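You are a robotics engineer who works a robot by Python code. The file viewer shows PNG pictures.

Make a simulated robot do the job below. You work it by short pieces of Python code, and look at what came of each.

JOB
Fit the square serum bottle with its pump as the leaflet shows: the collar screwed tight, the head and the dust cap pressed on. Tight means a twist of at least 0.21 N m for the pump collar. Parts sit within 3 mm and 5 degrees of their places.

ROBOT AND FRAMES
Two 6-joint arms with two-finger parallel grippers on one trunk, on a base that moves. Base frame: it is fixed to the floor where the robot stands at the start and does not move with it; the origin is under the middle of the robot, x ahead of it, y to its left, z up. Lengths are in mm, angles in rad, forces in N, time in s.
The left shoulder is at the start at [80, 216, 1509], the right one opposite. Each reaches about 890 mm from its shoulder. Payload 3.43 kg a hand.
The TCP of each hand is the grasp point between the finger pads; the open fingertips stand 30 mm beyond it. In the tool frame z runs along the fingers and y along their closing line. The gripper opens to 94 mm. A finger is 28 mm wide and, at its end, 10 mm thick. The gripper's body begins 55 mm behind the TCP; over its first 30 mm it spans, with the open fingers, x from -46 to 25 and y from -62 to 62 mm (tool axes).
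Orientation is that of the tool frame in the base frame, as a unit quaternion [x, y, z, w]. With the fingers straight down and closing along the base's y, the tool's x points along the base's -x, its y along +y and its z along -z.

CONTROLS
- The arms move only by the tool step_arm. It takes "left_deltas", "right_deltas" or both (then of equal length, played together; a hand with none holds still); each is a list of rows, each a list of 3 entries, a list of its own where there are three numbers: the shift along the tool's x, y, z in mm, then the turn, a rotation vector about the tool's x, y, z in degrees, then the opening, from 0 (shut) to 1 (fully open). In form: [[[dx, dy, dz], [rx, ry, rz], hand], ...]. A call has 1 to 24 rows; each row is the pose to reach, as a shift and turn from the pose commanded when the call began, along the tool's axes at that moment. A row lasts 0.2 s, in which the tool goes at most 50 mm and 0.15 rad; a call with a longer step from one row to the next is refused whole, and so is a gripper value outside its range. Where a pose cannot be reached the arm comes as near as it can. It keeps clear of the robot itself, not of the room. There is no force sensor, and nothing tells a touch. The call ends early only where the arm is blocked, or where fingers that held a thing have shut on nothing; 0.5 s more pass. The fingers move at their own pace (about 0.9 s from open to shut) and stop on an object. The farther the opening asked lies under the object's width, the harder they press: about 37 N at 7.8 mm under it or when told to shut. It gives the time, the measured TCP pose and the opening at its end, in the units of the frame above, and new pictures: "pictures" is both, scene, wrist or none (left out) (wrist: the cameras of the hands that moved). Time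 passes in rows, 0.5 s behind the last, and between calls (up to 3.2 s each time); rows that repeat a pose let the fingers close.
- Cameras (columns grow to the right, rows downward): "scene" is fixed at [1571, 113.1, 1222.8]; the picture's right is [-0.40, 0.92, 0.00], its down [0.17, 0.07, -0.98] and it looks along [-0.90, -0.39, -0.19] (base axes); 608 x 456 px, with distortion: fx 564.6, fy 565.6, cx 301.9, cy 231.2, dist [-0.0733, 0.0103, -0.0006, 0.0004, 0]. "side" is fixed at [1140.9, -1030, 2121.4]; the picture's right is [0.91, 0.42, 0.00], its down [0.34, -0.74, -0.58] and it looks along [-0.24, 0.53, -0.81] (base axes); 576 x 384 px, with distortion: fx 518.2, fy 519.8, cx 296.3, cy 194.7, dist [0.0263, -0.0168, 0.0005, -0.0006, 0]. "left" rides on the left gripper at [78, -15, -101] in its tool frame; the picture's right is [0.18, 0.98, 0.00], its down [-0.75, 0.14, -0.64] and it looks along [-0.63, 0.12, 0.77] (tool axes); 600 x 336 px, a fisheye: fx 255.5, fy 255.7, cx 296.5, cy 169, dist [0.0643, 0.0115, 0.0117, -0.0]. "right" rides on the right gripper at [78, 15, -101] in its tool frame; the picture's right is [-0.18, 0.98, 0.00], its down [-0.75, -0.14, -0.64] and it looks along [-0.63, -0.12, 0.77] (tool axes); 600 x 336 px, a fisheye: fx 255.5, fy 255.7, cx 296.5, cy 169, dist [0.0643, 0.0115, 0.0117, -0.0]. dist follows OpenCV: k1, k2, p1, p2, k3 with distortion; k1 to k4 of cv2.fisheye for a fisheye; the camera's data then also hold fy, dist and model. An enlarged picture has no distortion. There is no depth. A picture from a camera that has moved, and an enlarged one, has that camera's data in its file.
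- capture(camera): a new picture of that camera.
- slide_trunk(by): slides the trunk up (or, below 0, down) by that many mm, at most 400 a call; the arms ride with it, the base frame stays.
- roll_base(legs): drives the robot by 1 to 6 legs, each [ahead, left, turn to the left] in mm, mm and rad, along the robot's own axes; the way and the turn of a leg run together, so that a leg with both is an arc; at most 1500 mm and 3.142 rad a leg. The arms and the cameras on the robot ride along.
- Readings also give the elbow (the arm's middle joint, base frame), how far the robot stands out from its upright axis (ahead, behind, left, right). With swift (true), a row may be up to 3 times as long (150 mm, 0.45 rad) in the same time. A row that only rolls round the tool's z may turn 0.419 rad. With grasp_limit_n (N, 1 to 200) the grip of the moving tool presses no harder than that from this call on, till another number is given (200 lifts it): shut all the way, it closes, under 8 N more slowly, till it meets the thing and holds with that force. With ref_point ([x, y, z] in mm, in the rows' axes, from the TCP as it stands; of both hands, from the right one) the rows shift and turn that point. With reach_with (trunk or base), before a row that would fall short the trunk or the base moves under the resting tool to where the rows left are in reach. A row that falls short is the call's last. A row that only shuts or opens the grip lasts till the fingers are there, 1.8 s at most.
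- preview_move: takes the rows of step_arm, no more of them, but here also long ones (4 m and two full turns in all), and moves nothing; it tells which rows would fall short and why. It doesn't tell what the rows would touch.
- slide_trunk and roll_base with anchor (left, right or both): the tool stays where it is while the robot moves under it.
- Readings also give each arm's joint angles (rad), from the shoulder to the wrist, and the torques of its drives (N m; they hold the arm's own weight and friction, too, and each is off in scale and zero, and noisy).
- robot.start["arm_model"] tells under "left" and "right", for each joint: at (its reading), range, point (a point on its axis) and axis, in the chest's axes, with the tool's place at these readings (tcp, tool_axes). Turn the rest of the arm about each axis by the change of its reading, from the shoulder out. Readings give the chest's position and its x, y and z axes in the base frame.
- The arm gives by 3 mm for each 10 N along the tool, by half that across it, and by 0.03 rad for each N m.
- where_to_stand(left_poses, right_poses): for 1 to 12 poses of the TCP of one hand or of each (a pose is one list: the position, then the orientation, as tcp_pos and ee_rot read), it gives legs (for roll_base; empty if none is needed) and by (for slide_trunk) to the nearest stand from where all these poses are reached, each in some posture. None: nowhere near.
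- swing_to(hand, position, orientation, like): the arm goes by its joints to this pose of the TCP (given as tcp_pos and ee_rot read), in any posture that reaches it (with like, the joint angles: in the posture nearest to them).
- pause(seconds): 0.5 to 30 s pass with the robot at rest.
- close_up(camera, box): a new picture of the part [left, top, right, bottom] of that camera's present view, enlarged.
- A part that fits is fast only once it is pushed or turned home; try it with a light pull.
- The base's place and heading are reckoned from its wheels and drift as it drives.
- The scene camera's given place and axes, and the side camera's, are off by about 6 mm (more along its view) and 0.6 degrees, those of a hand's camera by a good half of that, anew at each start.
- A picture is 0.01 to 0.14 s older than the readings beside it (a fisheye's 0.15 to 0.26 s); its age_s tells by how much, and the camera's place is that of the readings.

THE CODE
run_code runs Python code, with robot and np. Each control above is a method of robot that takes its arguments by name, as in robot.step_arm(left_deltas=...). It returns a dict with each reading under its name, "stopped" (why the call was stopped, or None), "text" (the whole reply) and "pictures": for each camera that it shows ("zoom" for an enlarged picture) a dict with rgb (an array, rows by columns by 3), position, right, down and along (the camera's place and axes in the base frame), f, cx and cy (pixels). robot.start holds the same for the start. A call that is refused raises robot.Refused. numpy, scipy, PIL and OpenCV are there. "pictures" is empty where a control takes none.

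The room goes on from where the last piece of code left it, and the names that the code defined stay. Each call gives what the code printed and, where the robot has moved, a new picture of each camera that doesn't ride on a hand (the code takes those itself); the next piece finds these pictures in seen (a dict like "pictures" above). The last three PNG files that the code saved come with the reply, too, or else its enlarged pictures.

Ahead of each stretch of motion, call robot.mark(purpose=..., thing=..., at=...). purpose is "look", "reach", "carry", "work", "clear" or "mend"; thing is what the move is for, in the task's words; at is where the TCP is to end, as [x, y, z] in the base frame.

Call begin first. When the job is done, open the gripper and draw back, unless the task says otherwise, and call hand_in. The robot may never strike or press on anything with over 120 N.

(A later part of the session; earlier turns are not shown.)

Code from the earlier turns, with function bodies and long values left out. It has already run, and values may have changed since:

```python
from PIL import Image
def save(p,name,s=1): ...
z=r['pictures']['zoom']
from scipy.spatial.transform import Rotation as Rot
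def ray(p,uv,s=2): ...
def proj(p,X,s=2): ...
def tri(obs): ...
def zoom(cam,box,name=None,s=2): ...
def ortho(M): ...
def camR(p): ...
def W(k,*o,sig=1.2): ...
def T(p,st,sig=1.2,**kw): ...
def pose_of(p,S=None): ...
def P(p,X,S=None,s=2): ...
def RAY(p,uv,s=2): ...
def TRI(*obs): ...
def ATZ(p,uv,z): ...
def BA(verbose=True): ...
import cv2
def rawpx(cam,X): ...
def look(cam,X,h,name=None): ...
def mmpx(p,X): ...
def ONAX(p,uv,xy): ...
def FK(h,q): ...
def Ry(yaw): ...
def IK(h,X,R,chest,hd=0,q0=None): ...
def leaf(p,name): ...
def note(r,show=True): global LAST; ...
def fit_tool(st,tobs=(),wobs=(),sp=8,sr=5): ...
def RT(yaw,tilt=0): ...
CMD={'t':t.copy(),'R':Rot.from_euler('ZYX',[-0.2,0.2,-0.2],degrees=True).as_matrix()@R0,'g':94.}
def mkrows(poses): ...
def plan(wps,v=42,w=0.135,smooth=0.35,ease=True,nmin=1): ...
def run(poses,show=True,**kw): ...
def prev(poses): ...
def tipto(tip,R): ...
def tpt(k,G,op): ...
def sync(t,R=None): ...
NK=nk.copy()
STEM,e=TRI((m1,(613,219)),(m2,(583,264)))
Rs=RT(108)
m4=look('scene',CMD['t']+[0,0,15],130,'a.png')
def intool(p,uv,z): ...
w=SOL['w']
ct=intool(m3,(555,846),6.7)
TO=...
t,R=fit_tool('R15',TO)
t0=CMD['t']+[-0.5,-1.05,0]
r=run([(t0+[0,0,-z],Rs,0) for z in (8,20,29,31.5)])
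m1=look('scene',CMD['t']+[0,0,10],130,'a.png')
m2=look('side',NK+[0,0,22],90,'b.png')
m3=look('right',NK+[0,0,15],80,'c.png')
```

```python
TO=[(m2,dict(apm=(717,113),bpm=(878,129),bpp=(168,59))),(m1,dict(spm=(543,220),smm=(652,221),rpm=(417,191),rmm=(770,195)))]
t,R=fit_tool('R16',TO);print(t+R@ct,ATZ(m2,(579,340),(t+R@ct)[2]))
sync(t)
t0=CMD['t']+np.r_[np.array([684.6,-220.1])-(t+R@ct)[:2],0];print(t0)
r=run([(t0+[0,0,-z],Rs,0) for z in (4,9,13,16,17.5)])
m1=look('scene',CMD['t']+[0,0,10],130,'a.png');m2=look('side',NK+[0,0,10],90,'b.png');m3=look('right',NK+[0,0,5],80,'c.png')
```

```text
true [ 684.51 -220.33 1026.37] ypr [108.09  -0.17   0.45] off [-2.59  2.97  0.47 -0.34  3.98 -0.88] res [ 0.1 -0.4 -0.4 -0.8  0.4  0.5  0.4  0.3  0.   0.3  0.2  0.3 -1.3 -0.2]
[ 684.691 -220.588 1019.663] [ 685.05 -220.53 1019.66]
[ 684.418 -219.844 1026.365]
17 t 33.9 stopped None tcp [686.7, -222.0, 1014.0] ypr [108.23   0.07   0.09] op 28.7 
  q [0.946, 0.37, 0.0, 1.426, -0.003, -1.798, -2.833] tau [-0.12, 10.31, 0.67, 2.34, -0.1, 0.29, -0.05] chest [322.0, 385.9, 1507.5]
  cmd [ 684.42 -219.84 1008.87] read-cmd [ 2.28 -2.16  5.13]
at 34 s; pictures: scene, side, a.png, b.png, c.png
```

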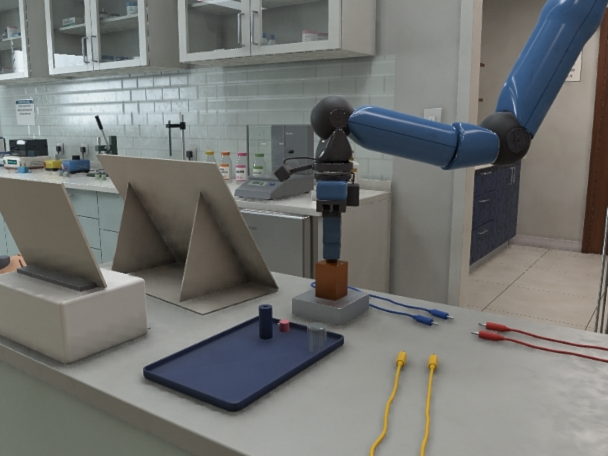

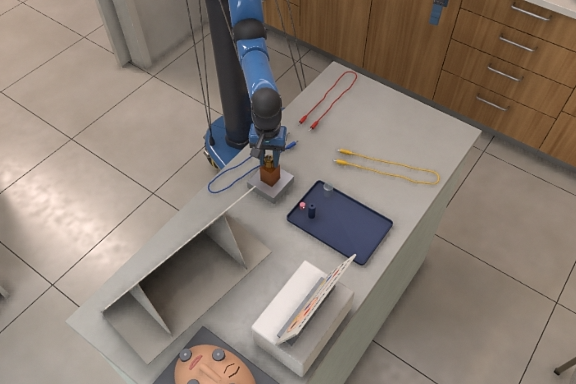

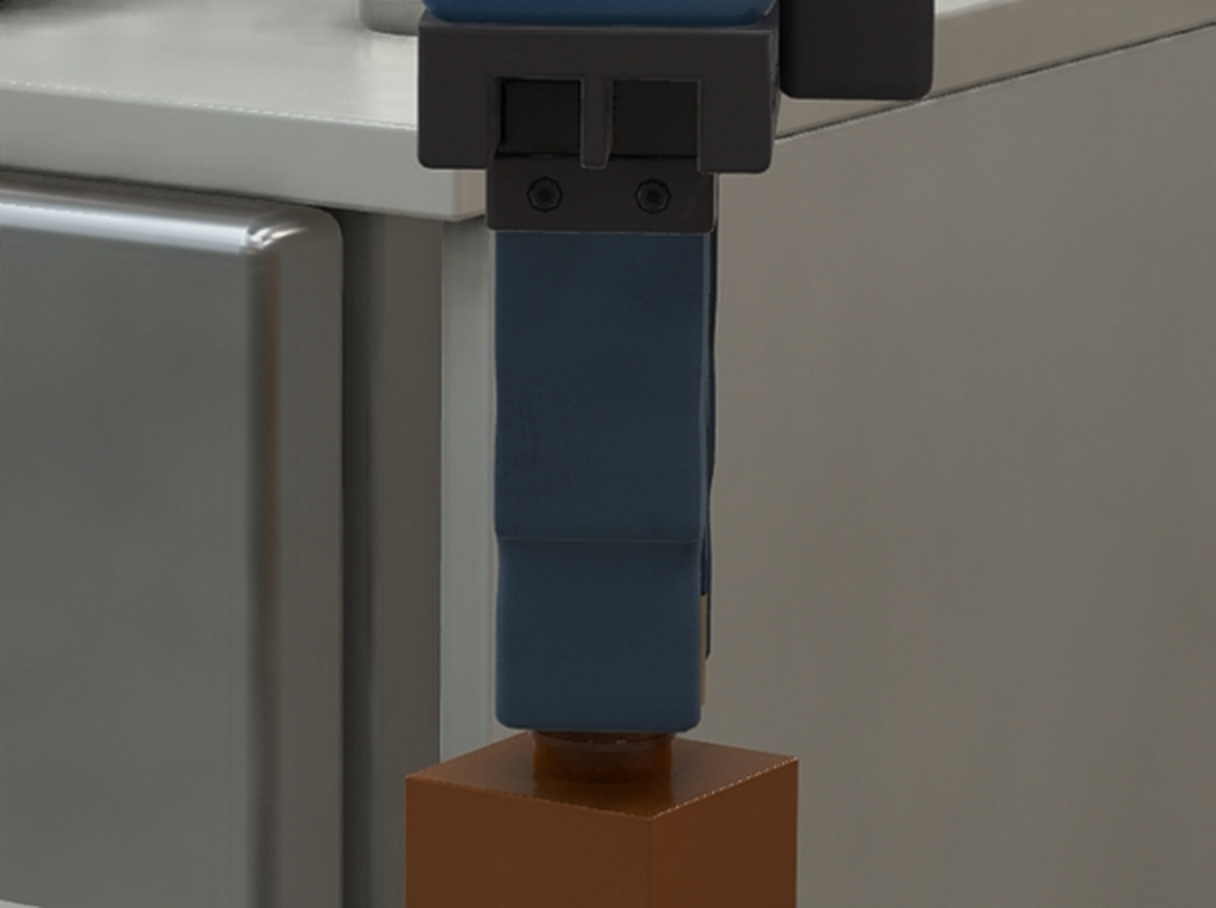

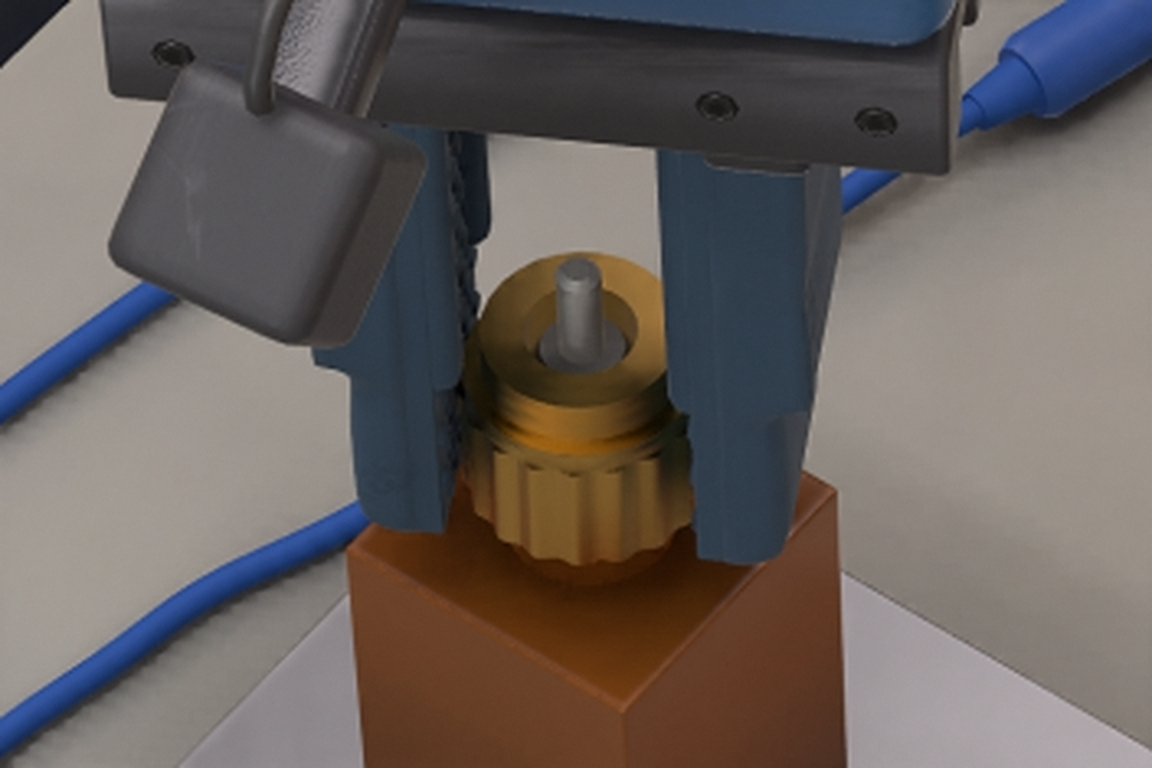

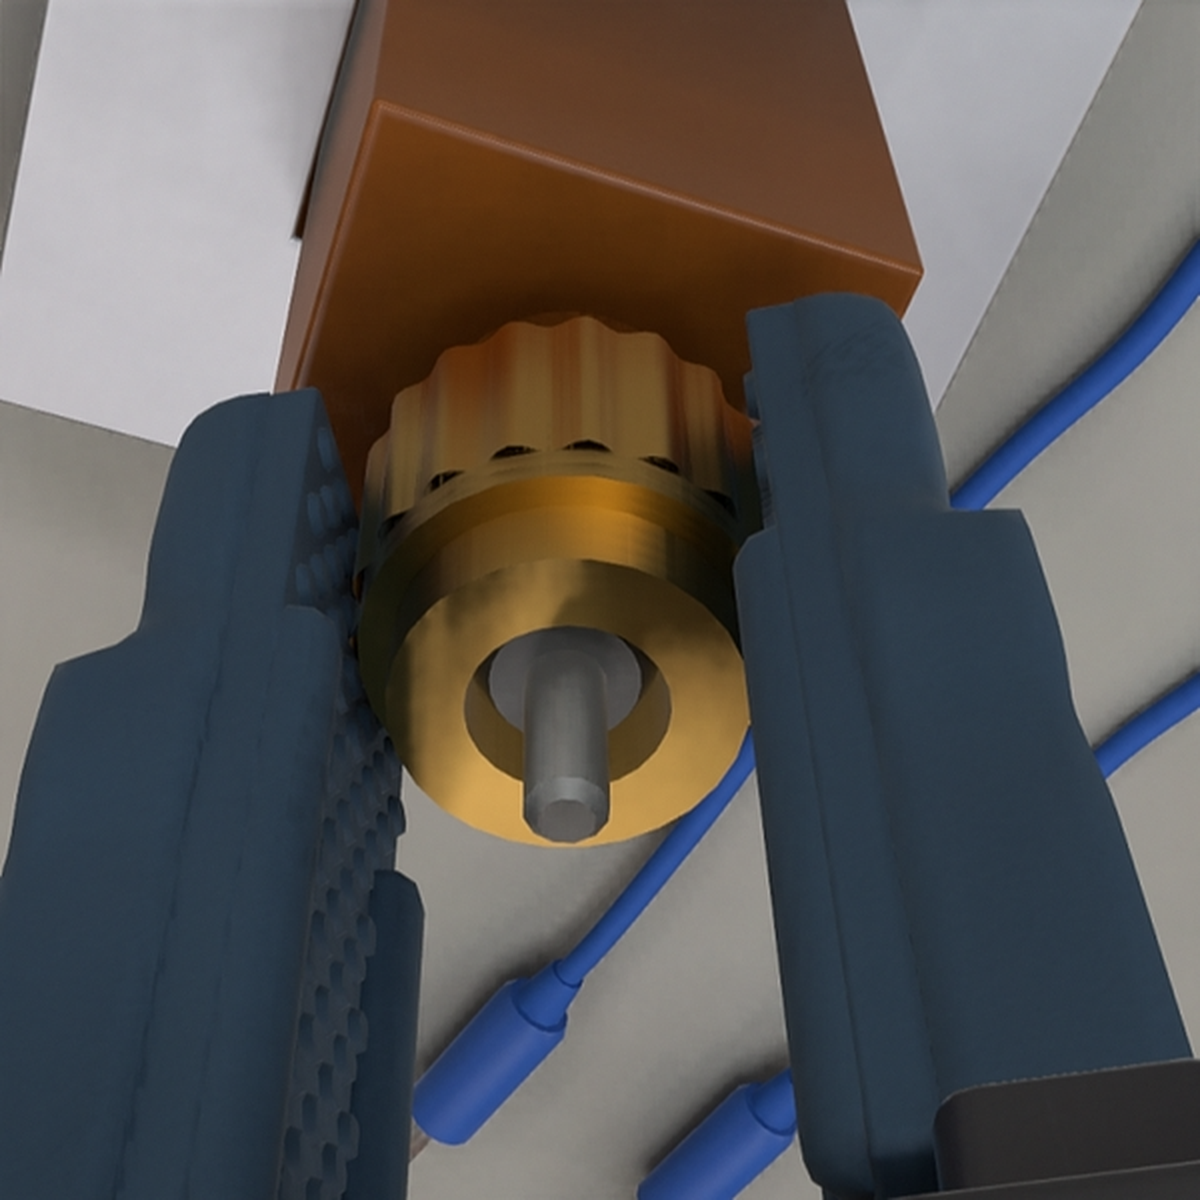

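```python
def roll(angles,dz=0,g=None,**kw):
    t0,Rr=CMD['t'].copy(),CMD['R'].copy();g=CMD['g'] if g is None else g
    return run([(t0+Rr[:,2]*dz*a/angles[-1],Rr@Rot.from_euler('z',a,degrees=True).as_matrix(),g) for a in angles],**kw)
robot.mark(purpose='work',thing='collar',at=[NK[0],NK[1],1007])
r=roll([14,36,60,84])
m1=look('scene',NK+[0,0,0],75,'a.png');m2=look('side',NK+[0,0,-60],120,'b.png');m3=look('right',NK+[0,0,5],80,'c.png')
```

```text
18 t 35.1 stopped None tcp [685.2, -222.8, 1013.2] ypr [24.35  0.14 -0.09] op 28.7 
  q [0.946, 0.368, 0.0, 1.429, -0.003, -1.796, -1.368] tau [0.5, 10.4, 0.98, 3.41, -0.05, 0.21, -0.09] chest [322.7, 385.7, 1507.5]
  cmd [ 684.42 -219.84 1008.87] read-cmd [ 0.78 -2.96  4.33]
at 35 s; pictures: scene, side, a.png, b.png, c.png
```

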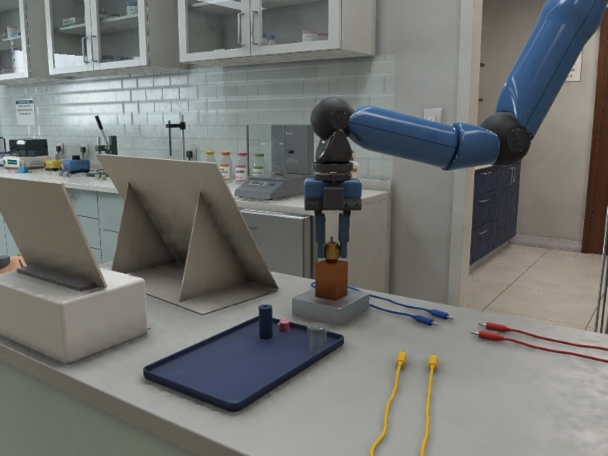

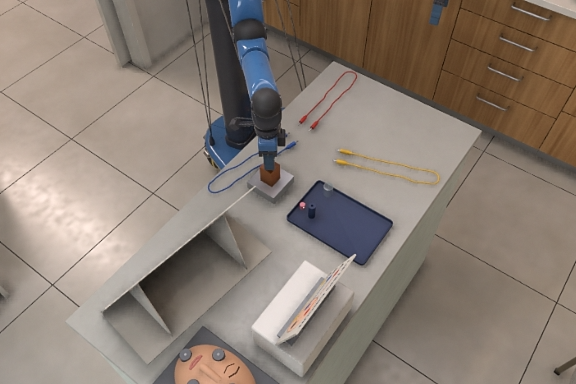

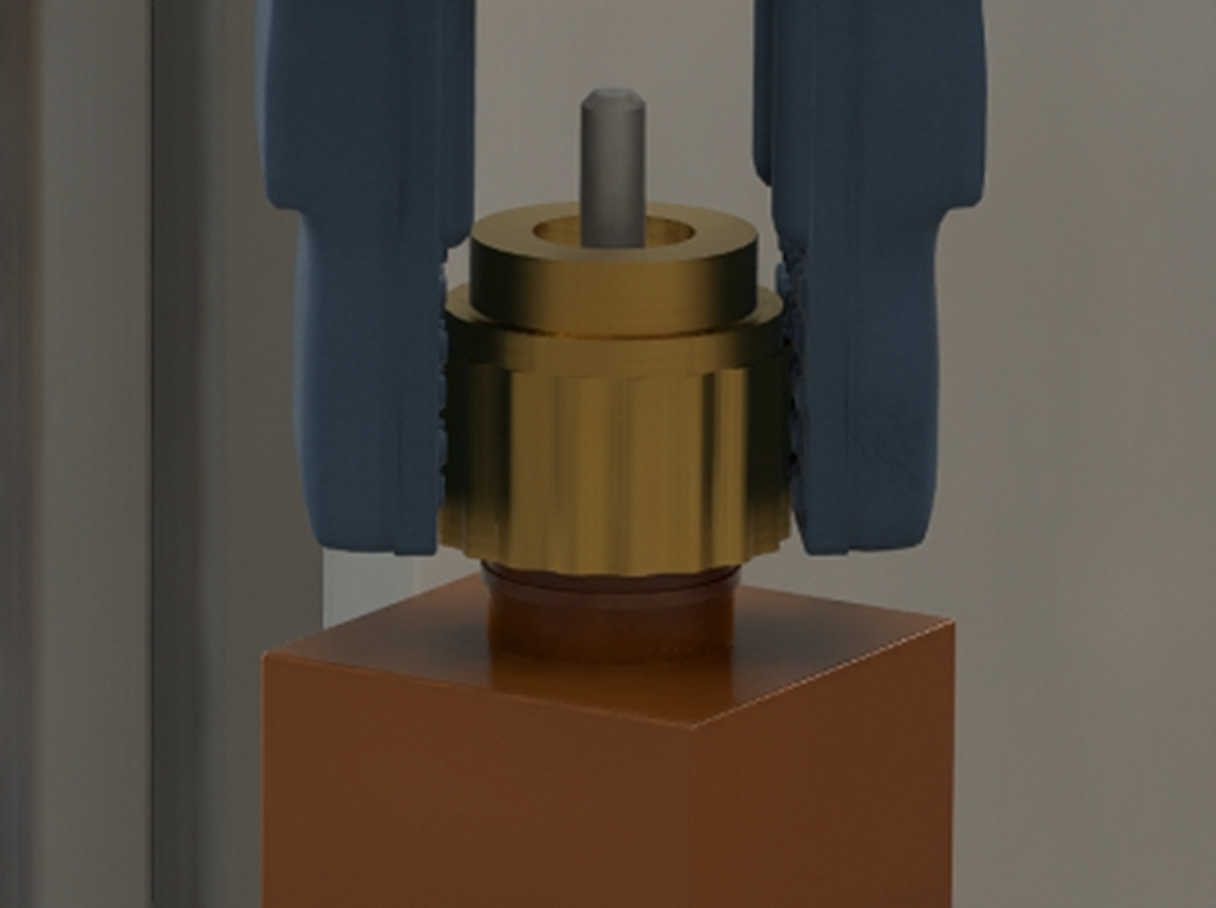

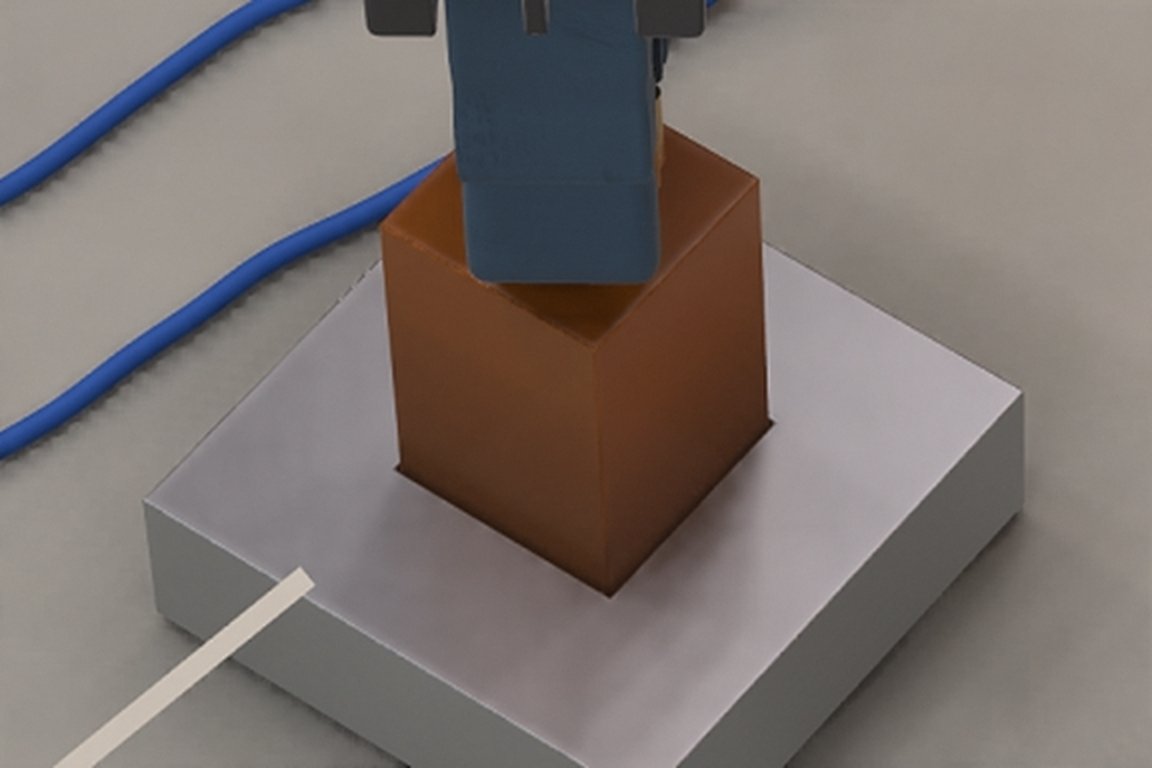

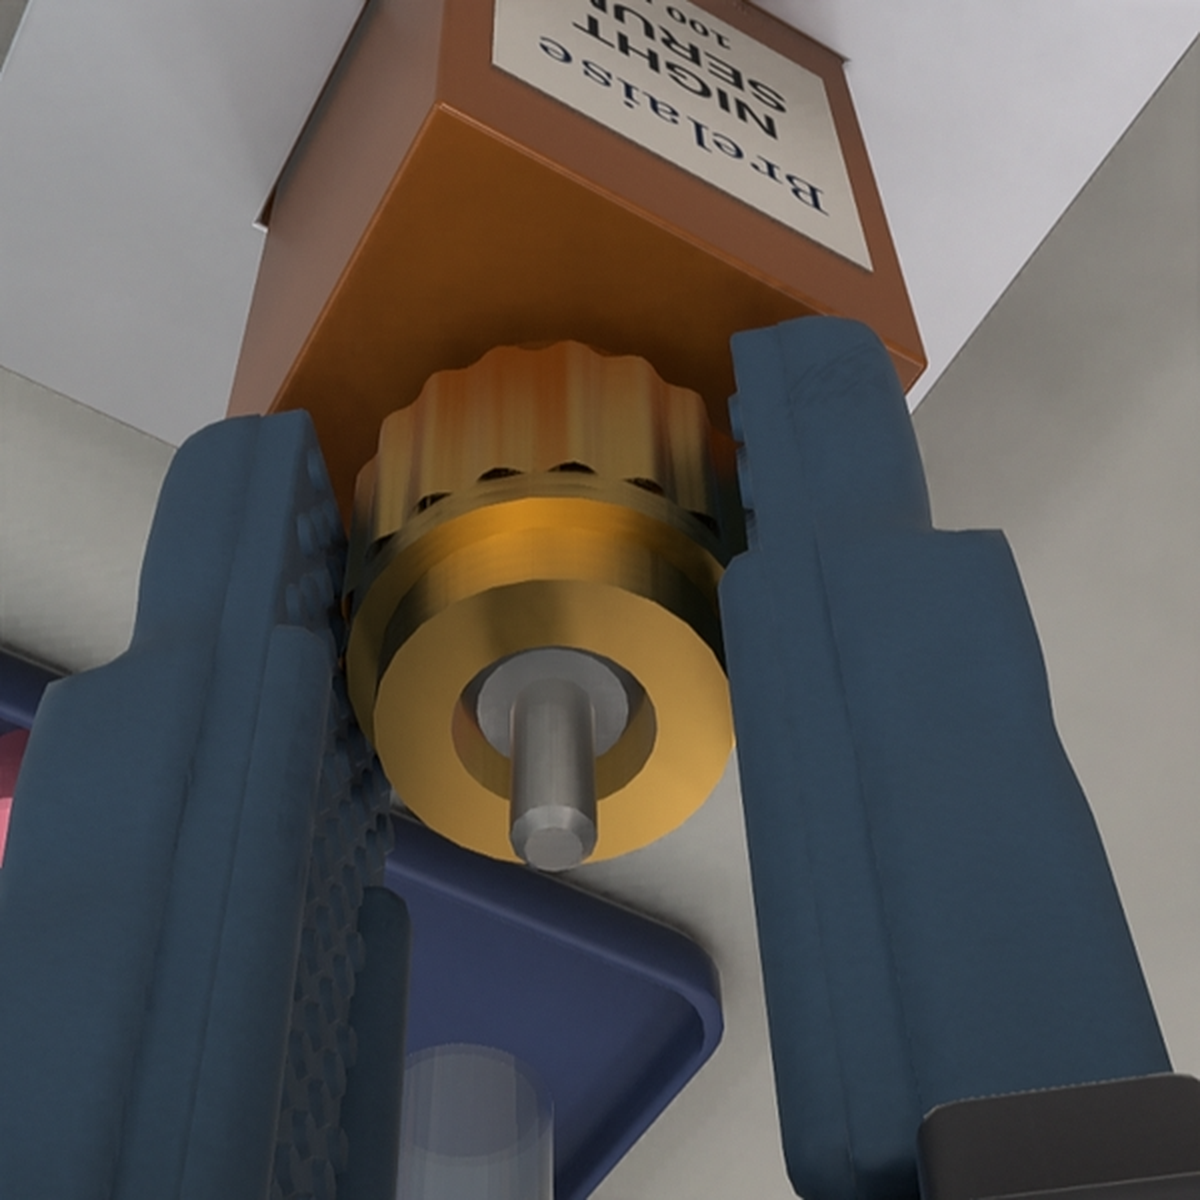

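```python
print(ONAX(m1,(613,231),NK),ONAX(m1,(613,93),NK))
r=roll([18,41,64,87,110,133,156,178])
m1=look('scene',NK+[0,0,0],75,'a.png');m2=look('side',NK+[0,0,-60],120,'b.png');m3=look('right',NK+[0,0,5],80,'c.png')
```

```text
[ 684.22 -219.7  1006.76] [ 684.25 -219.78 1018.34]
19 t 37.1 stopped None tcp [685.2, -223.9, 1011.6] ypr [-153.76   -0.36    0.03] op 28.7 
  q [0.944, 0.368, 0.0, 1.426, -0.005, -1.794, 1.738] tau [-1.01, 12.83, 0.8, 4.53, 0.18, 0.16, -0.04] chest [322.6, 384.9, 1506.9]
  cmd [ 684.42 -219.84 1008.87] read-cmd [ 0.78 -4.06  2.73]
at 37 s; pictures: scene, side, a.png, b.png, c.png
```

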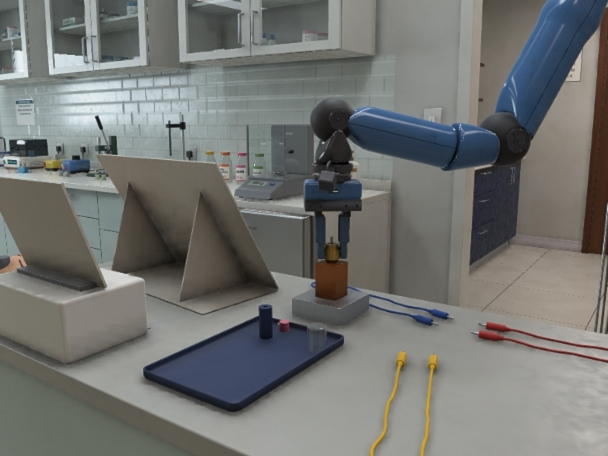

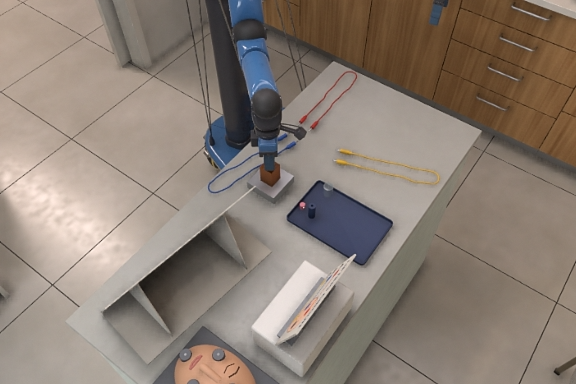

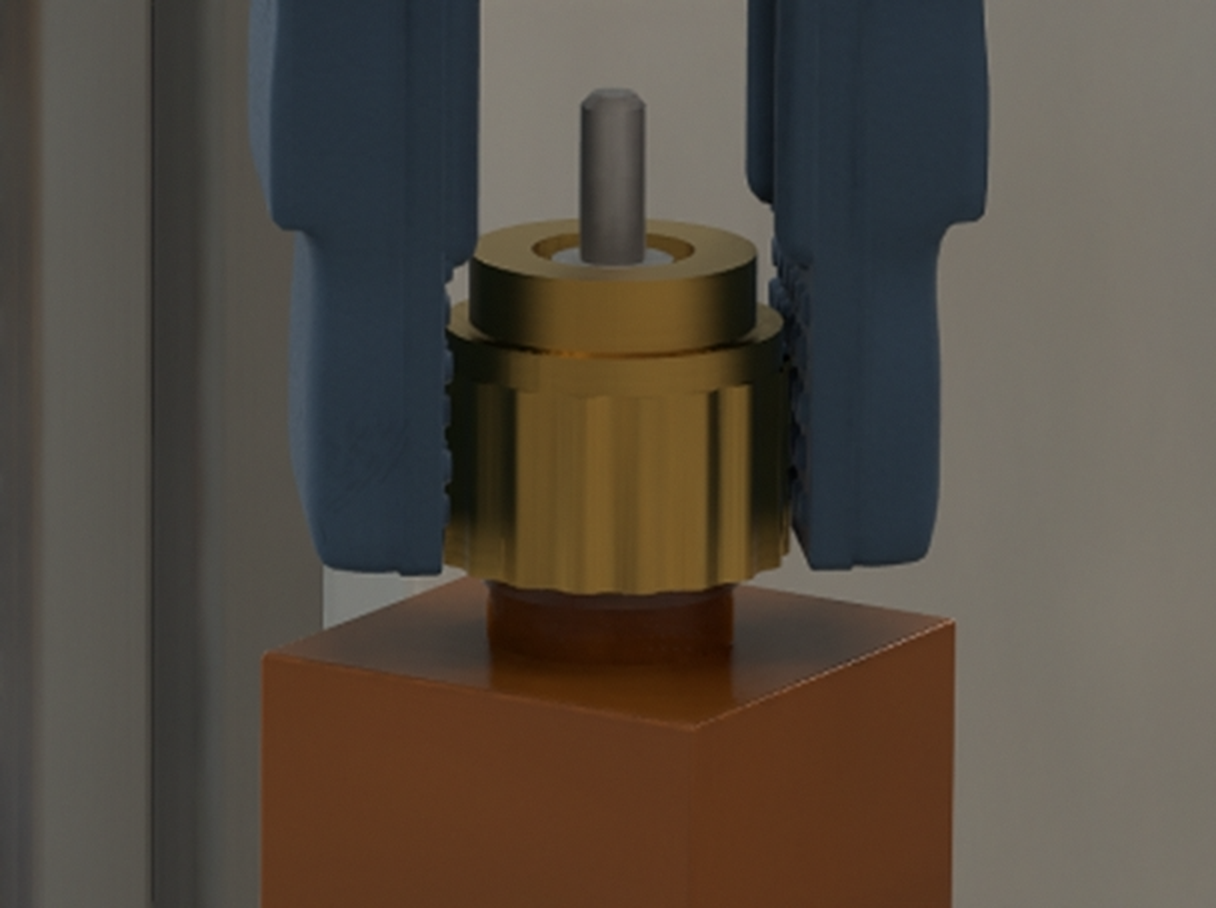

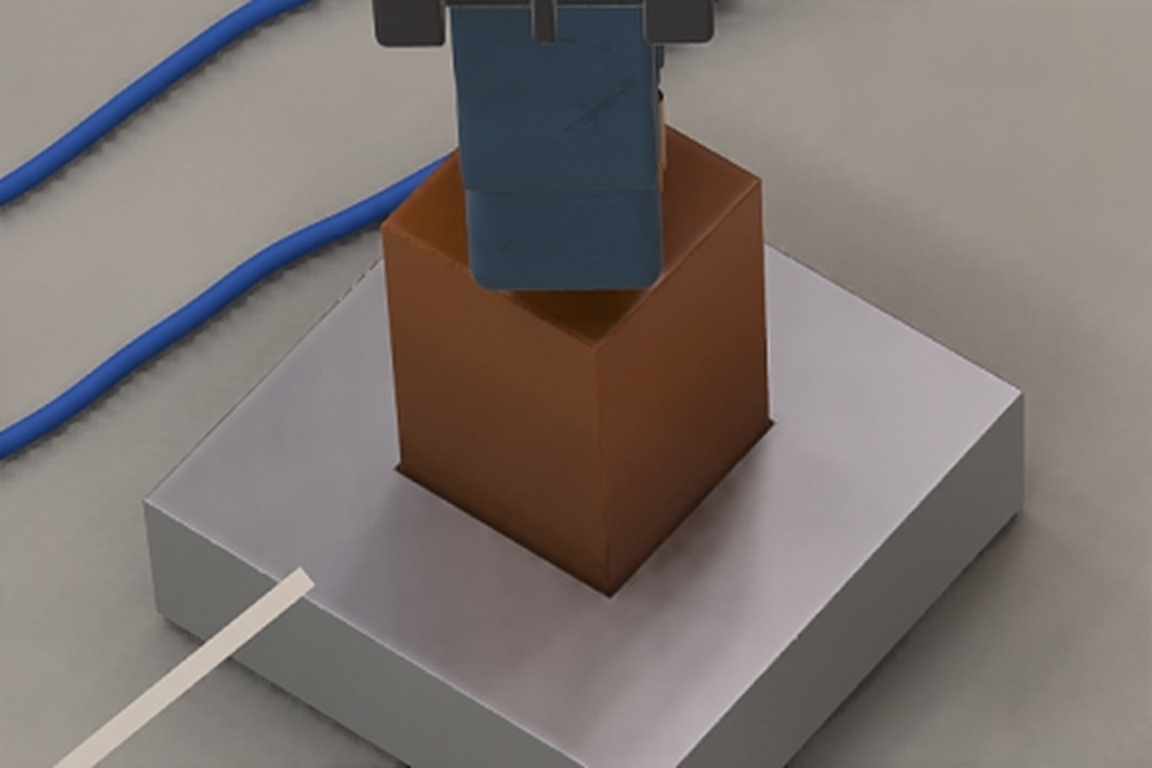

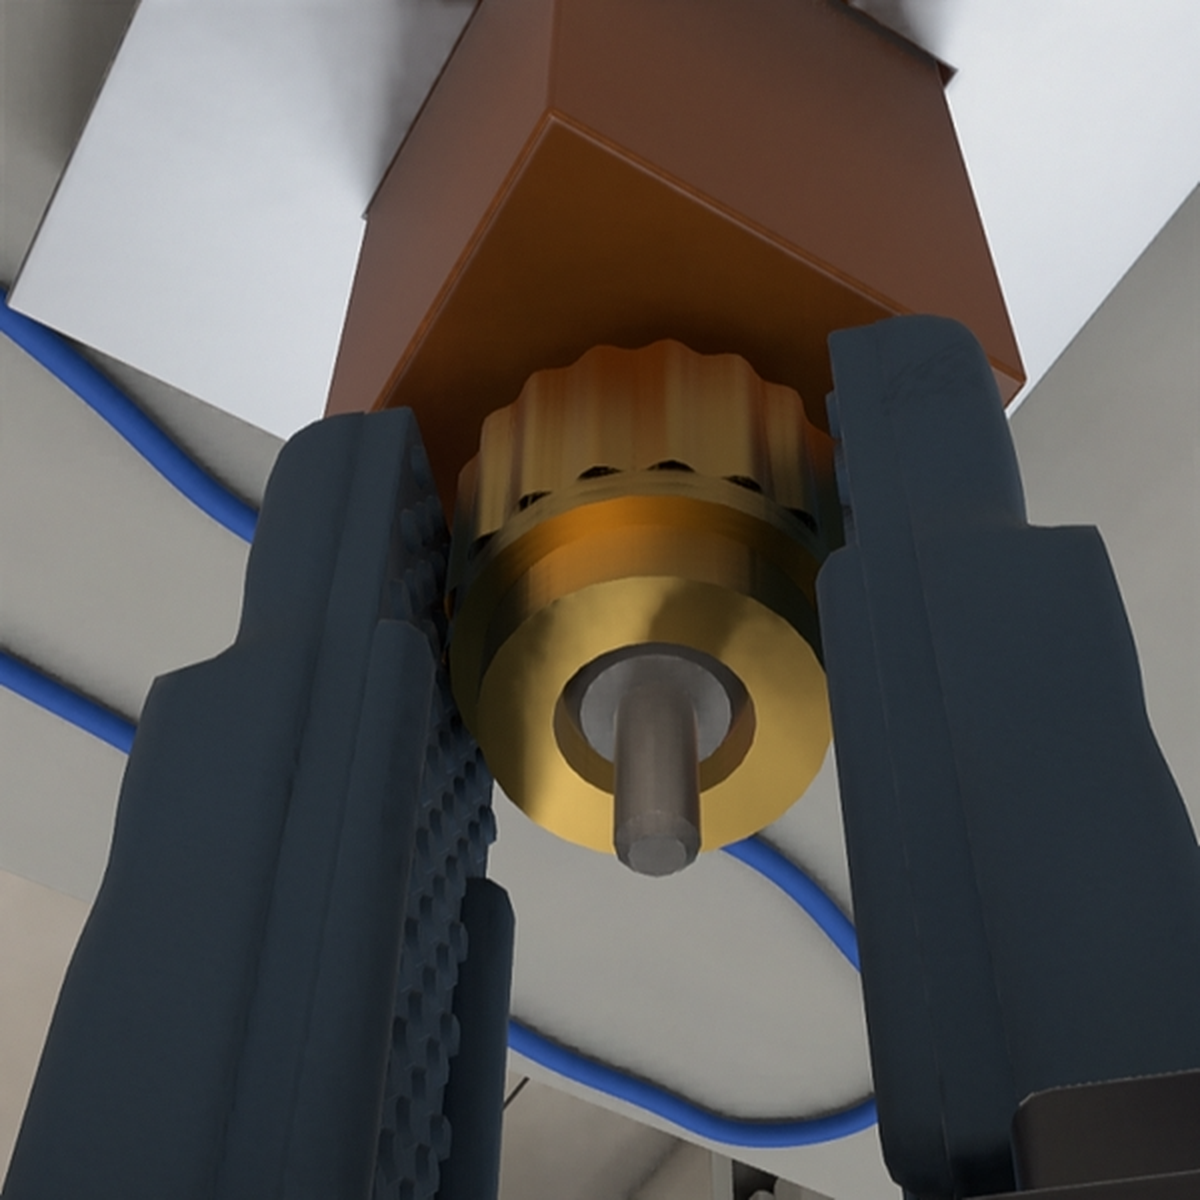

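```python
def roll(angles,d=(0,0,0),g=None,**kw):
    t0,Rr=CMD['t'].copy(),CMD['R'].copy();g=CMD['g'] if g is None else g
    ps=[(t0+np.array(d)*a/angles[-1],Rr@Rot.from_euler('z',a,degrees=True).as_matrix(),g) for a in angles]
    try: return run(ps,**kw)
    except robot.Refused as e:
        print('refused:',e);return run(ps,swift=True,**kw)
r=roll([23,46,67],d=(-0.5,-0.4,0))
m3=look('right',NK+[0,0,5],80,'c.png');m2=look('side',NK+[0,0,-40],120,'b.png')
```

```text
20 t 38.2 stopped None tcp [685.5, -221.0, 1011.1] ypr [139.29  -0.21   0.08] op 28.7 
  q [0.948, 0.368, 0.0, 1.422, -0.002, -1.794, 2.906] tau [0.56, 12.34, 0.52, 4.7, 0.04, 0.24, 0.0] chest [322.9, 385.3, 1506.9]
  cmd [ 683.92 -220.24 1008.87] read-cmd [ 1.58 -0.76  2.23]
at 38 s; pictures: scene, side, c.png, b.png
```

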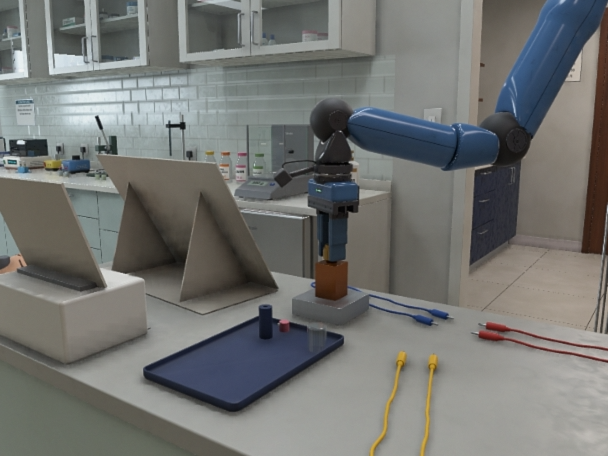

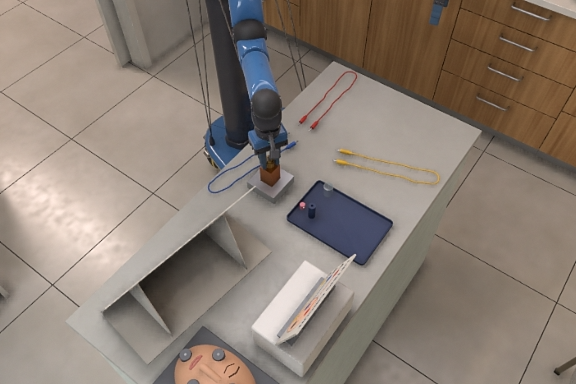

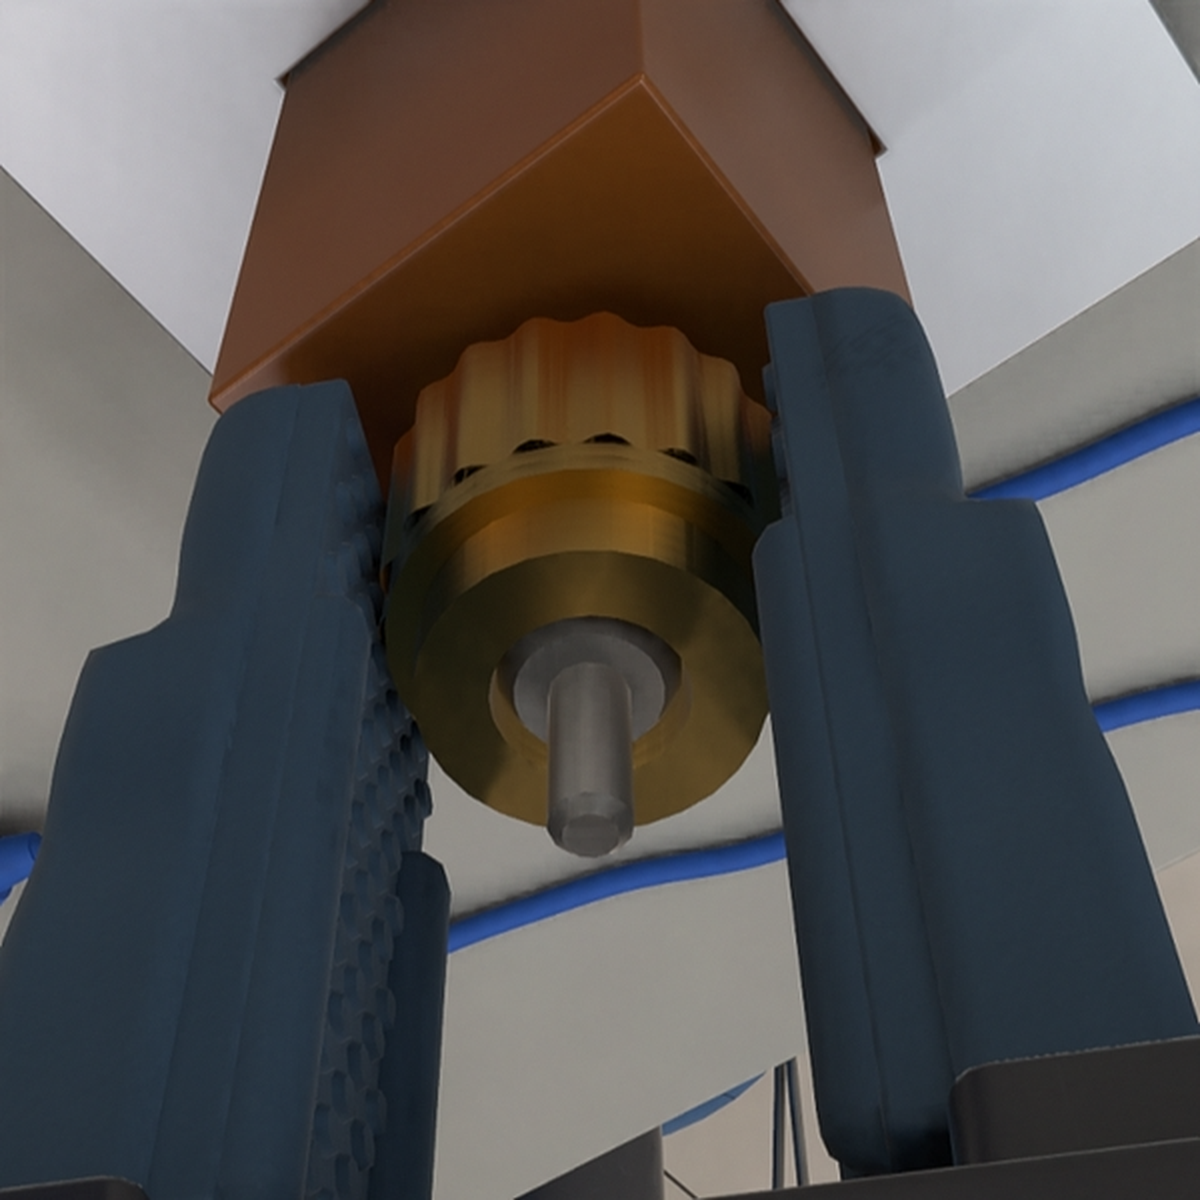

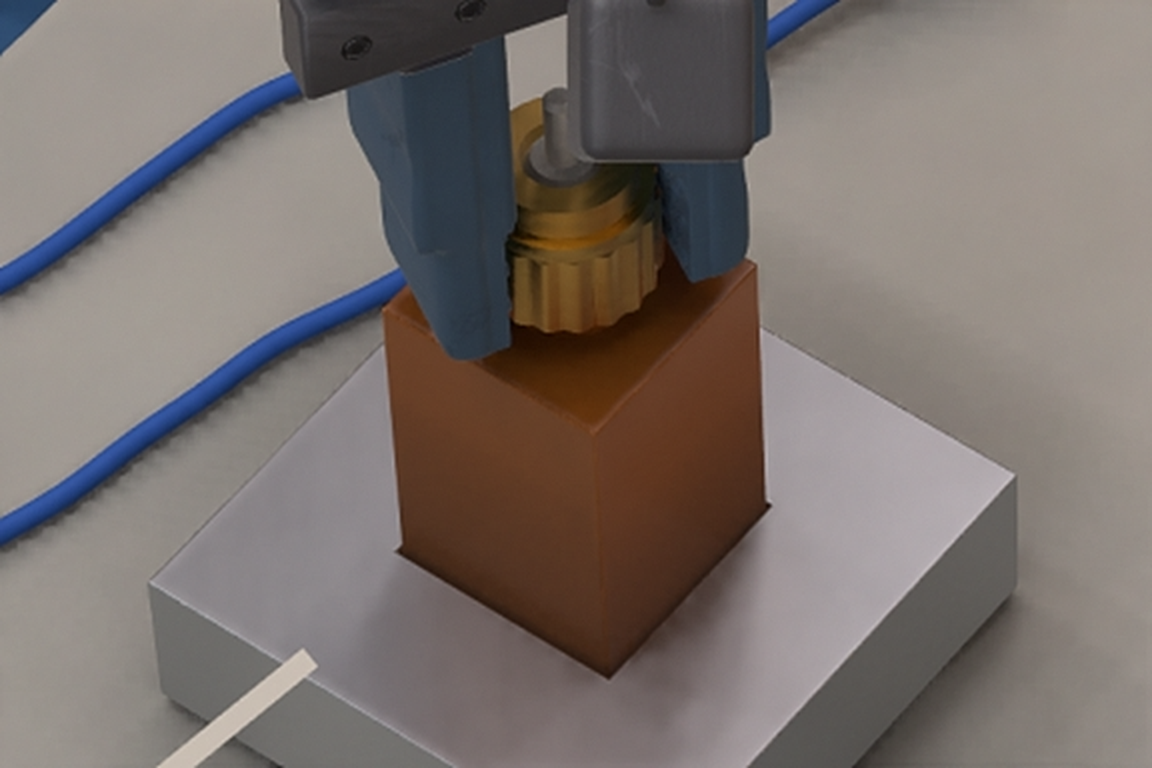

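```python
def rewind(total,dz):
    t0,Rr=CMD['t']+[0,0,dz],CMD['R'].copy();n=int(np.ceil(total/23.8))
    ps=[(t0,Rr,42),(t0,Rr,42)]+[(t0,Rr@Rot.from_euler('z',-total*(i+1)/n,degrees=True).as_matrix(),42) for i in range(n)]
    return ps
t0=CMD['t']+[0,0,2.5];Rr=CMD['R'].copy()
ps=[(CMD['t'].copy(),Rr,42)]+rewind(332,3.0)[2:]
r=run(ps)
m1=look('scene',CMD['t']+[0,0,10],130,'a.png');m2=look('side',NK+[0,0,10],90,'b.png')
```

```text
Traceback (most recent call last):
  File "code41", line 8, in <module>
    r=run(ps)
  File "code17", line 27, in run
    r=robot.step_arm(right_deltas=mkrows(poses),**kw)
Refused: row 2 steps farther than a row can; nothing moved
at 38 s; pictures: scene, side
```

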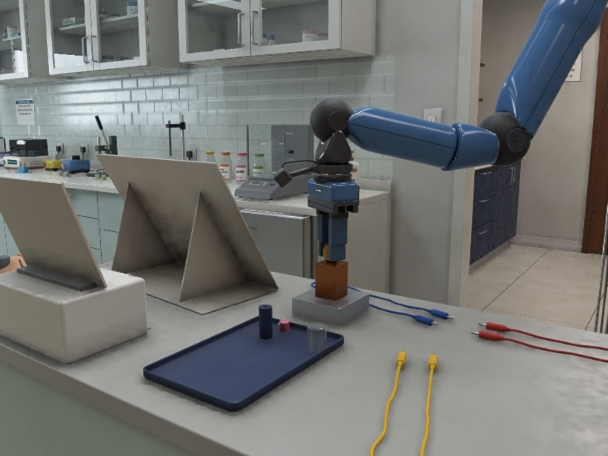

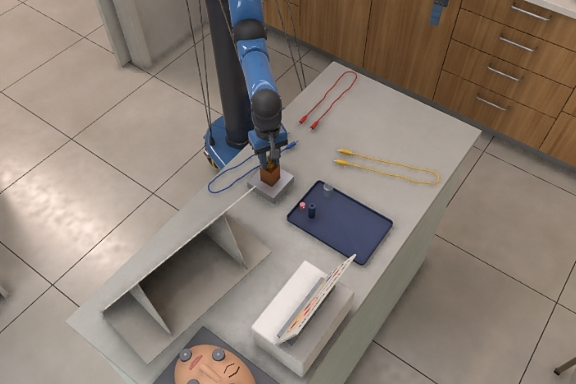

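```python
def rewind(total,dz):
    t0,Rr=CMD['t'].copy(),CMD['R'].copy();n=int(np.ceil(total/23.8))
    return [(t0,Rr,42)]+[(t0+[0,0,dz*(i+1)/n],Rr@Rot.from_euler('z',-total*(i+1)/n,degrees=True).as_matrix(),42) for i in range(n)]
r=run(rewind(332,2.8))
m1=look('scene',CMD['t']+[0,0,10],130,'a.png');m2=look('side',NK+[0,0,10],90,'b.png')
```

```text
21 t 42.1 stopped None tcp [686.2, -221.3, 1011.1] ypr [111.03  -0.38   0.26] op 42.7 
  q [0.946, 0.368, 0.0, 1.428, -0.003, -1.801, -2.883] tau [0.27, 14.03, 0.89, 6.23, -0.22, 0.16, -0.05] chest [322.6, 384.5, 1507.8]
  cmd [ 683.92 -220.24 1011.67] read-cmd [ 2.28 -1.06 -0.57]
at 42 s; pictures: scene, side, a.png, b.png
```

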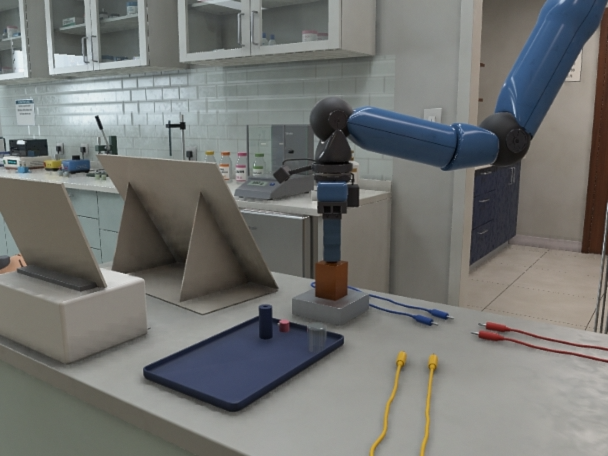

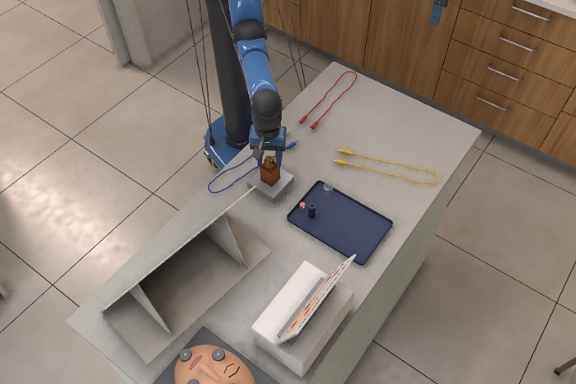

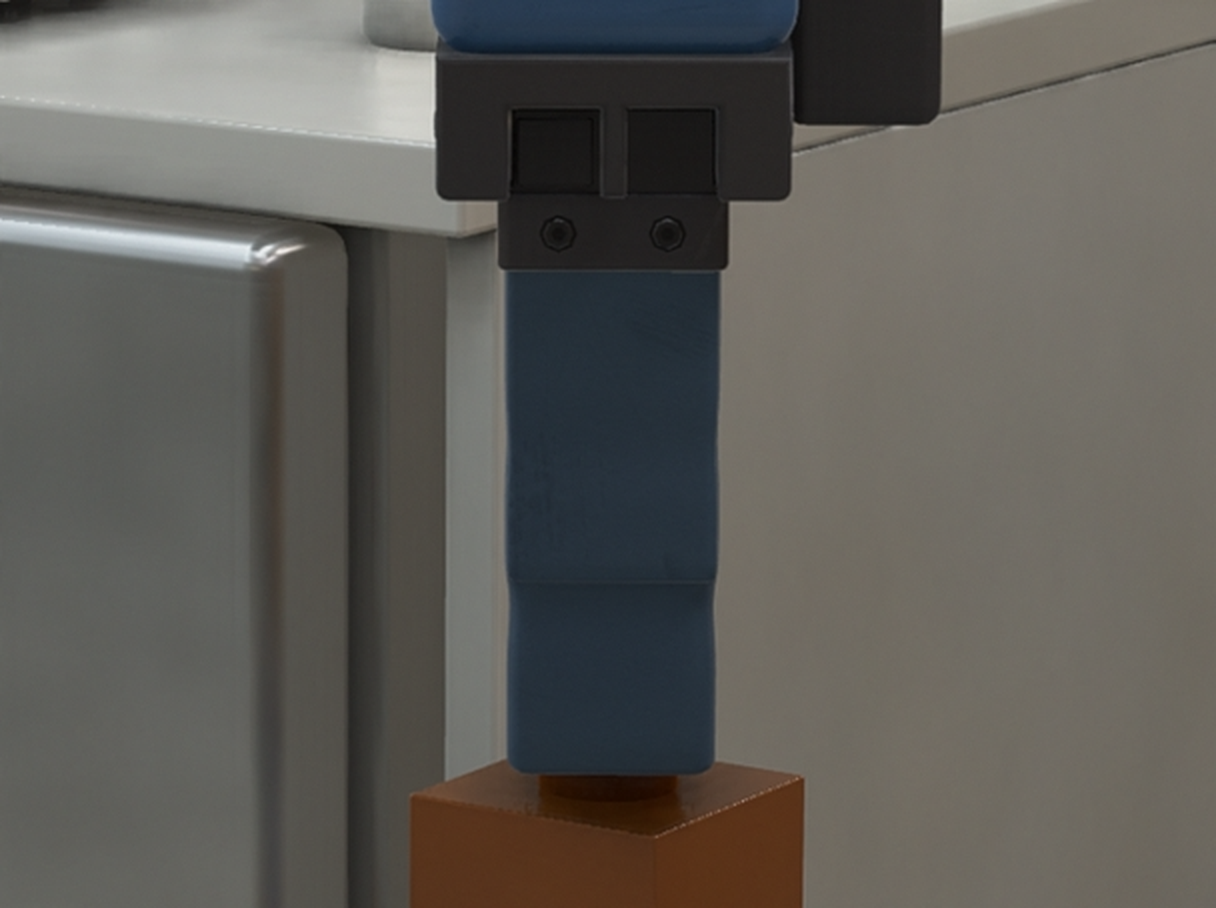

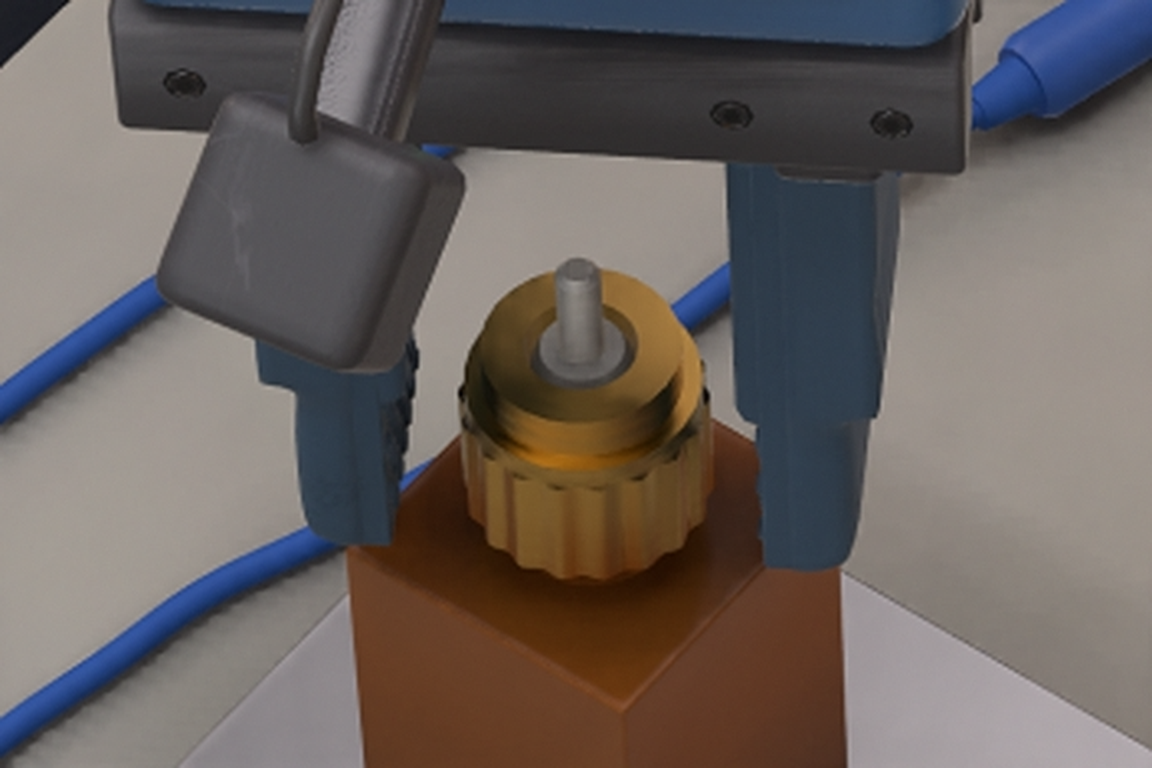

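```python
z['cam']='right';z['st']='R0'
A=np.array([747.4,-410.8,1143]);B=np.array([615.4,-807.2,1143.7]);Cc=np.array([601.5,-365.1,884])
wd,ht=np.linalg.norm(B-A),np.linalg.norm(Cc-A);print(wd,ht)
src=P(z,np.array([A,B,B+Cc-A,Cc]),s=1).astype(np.float32);k=9
M=cv2.getPerspectiveTransform(src,(np.float32([[0,0],[wd,0],[wd,ht],[0,ht]])-np.float32([130,168]))*k)
Image.fromarray(cv2.warpPerspective(z['rgb'],M,(900,1150),flags=cv2.INTER_CUBIC)).save('a.png')
```

```text
417.8007300137232 300.75953850210635
at 42 s; pictures: a.png
```

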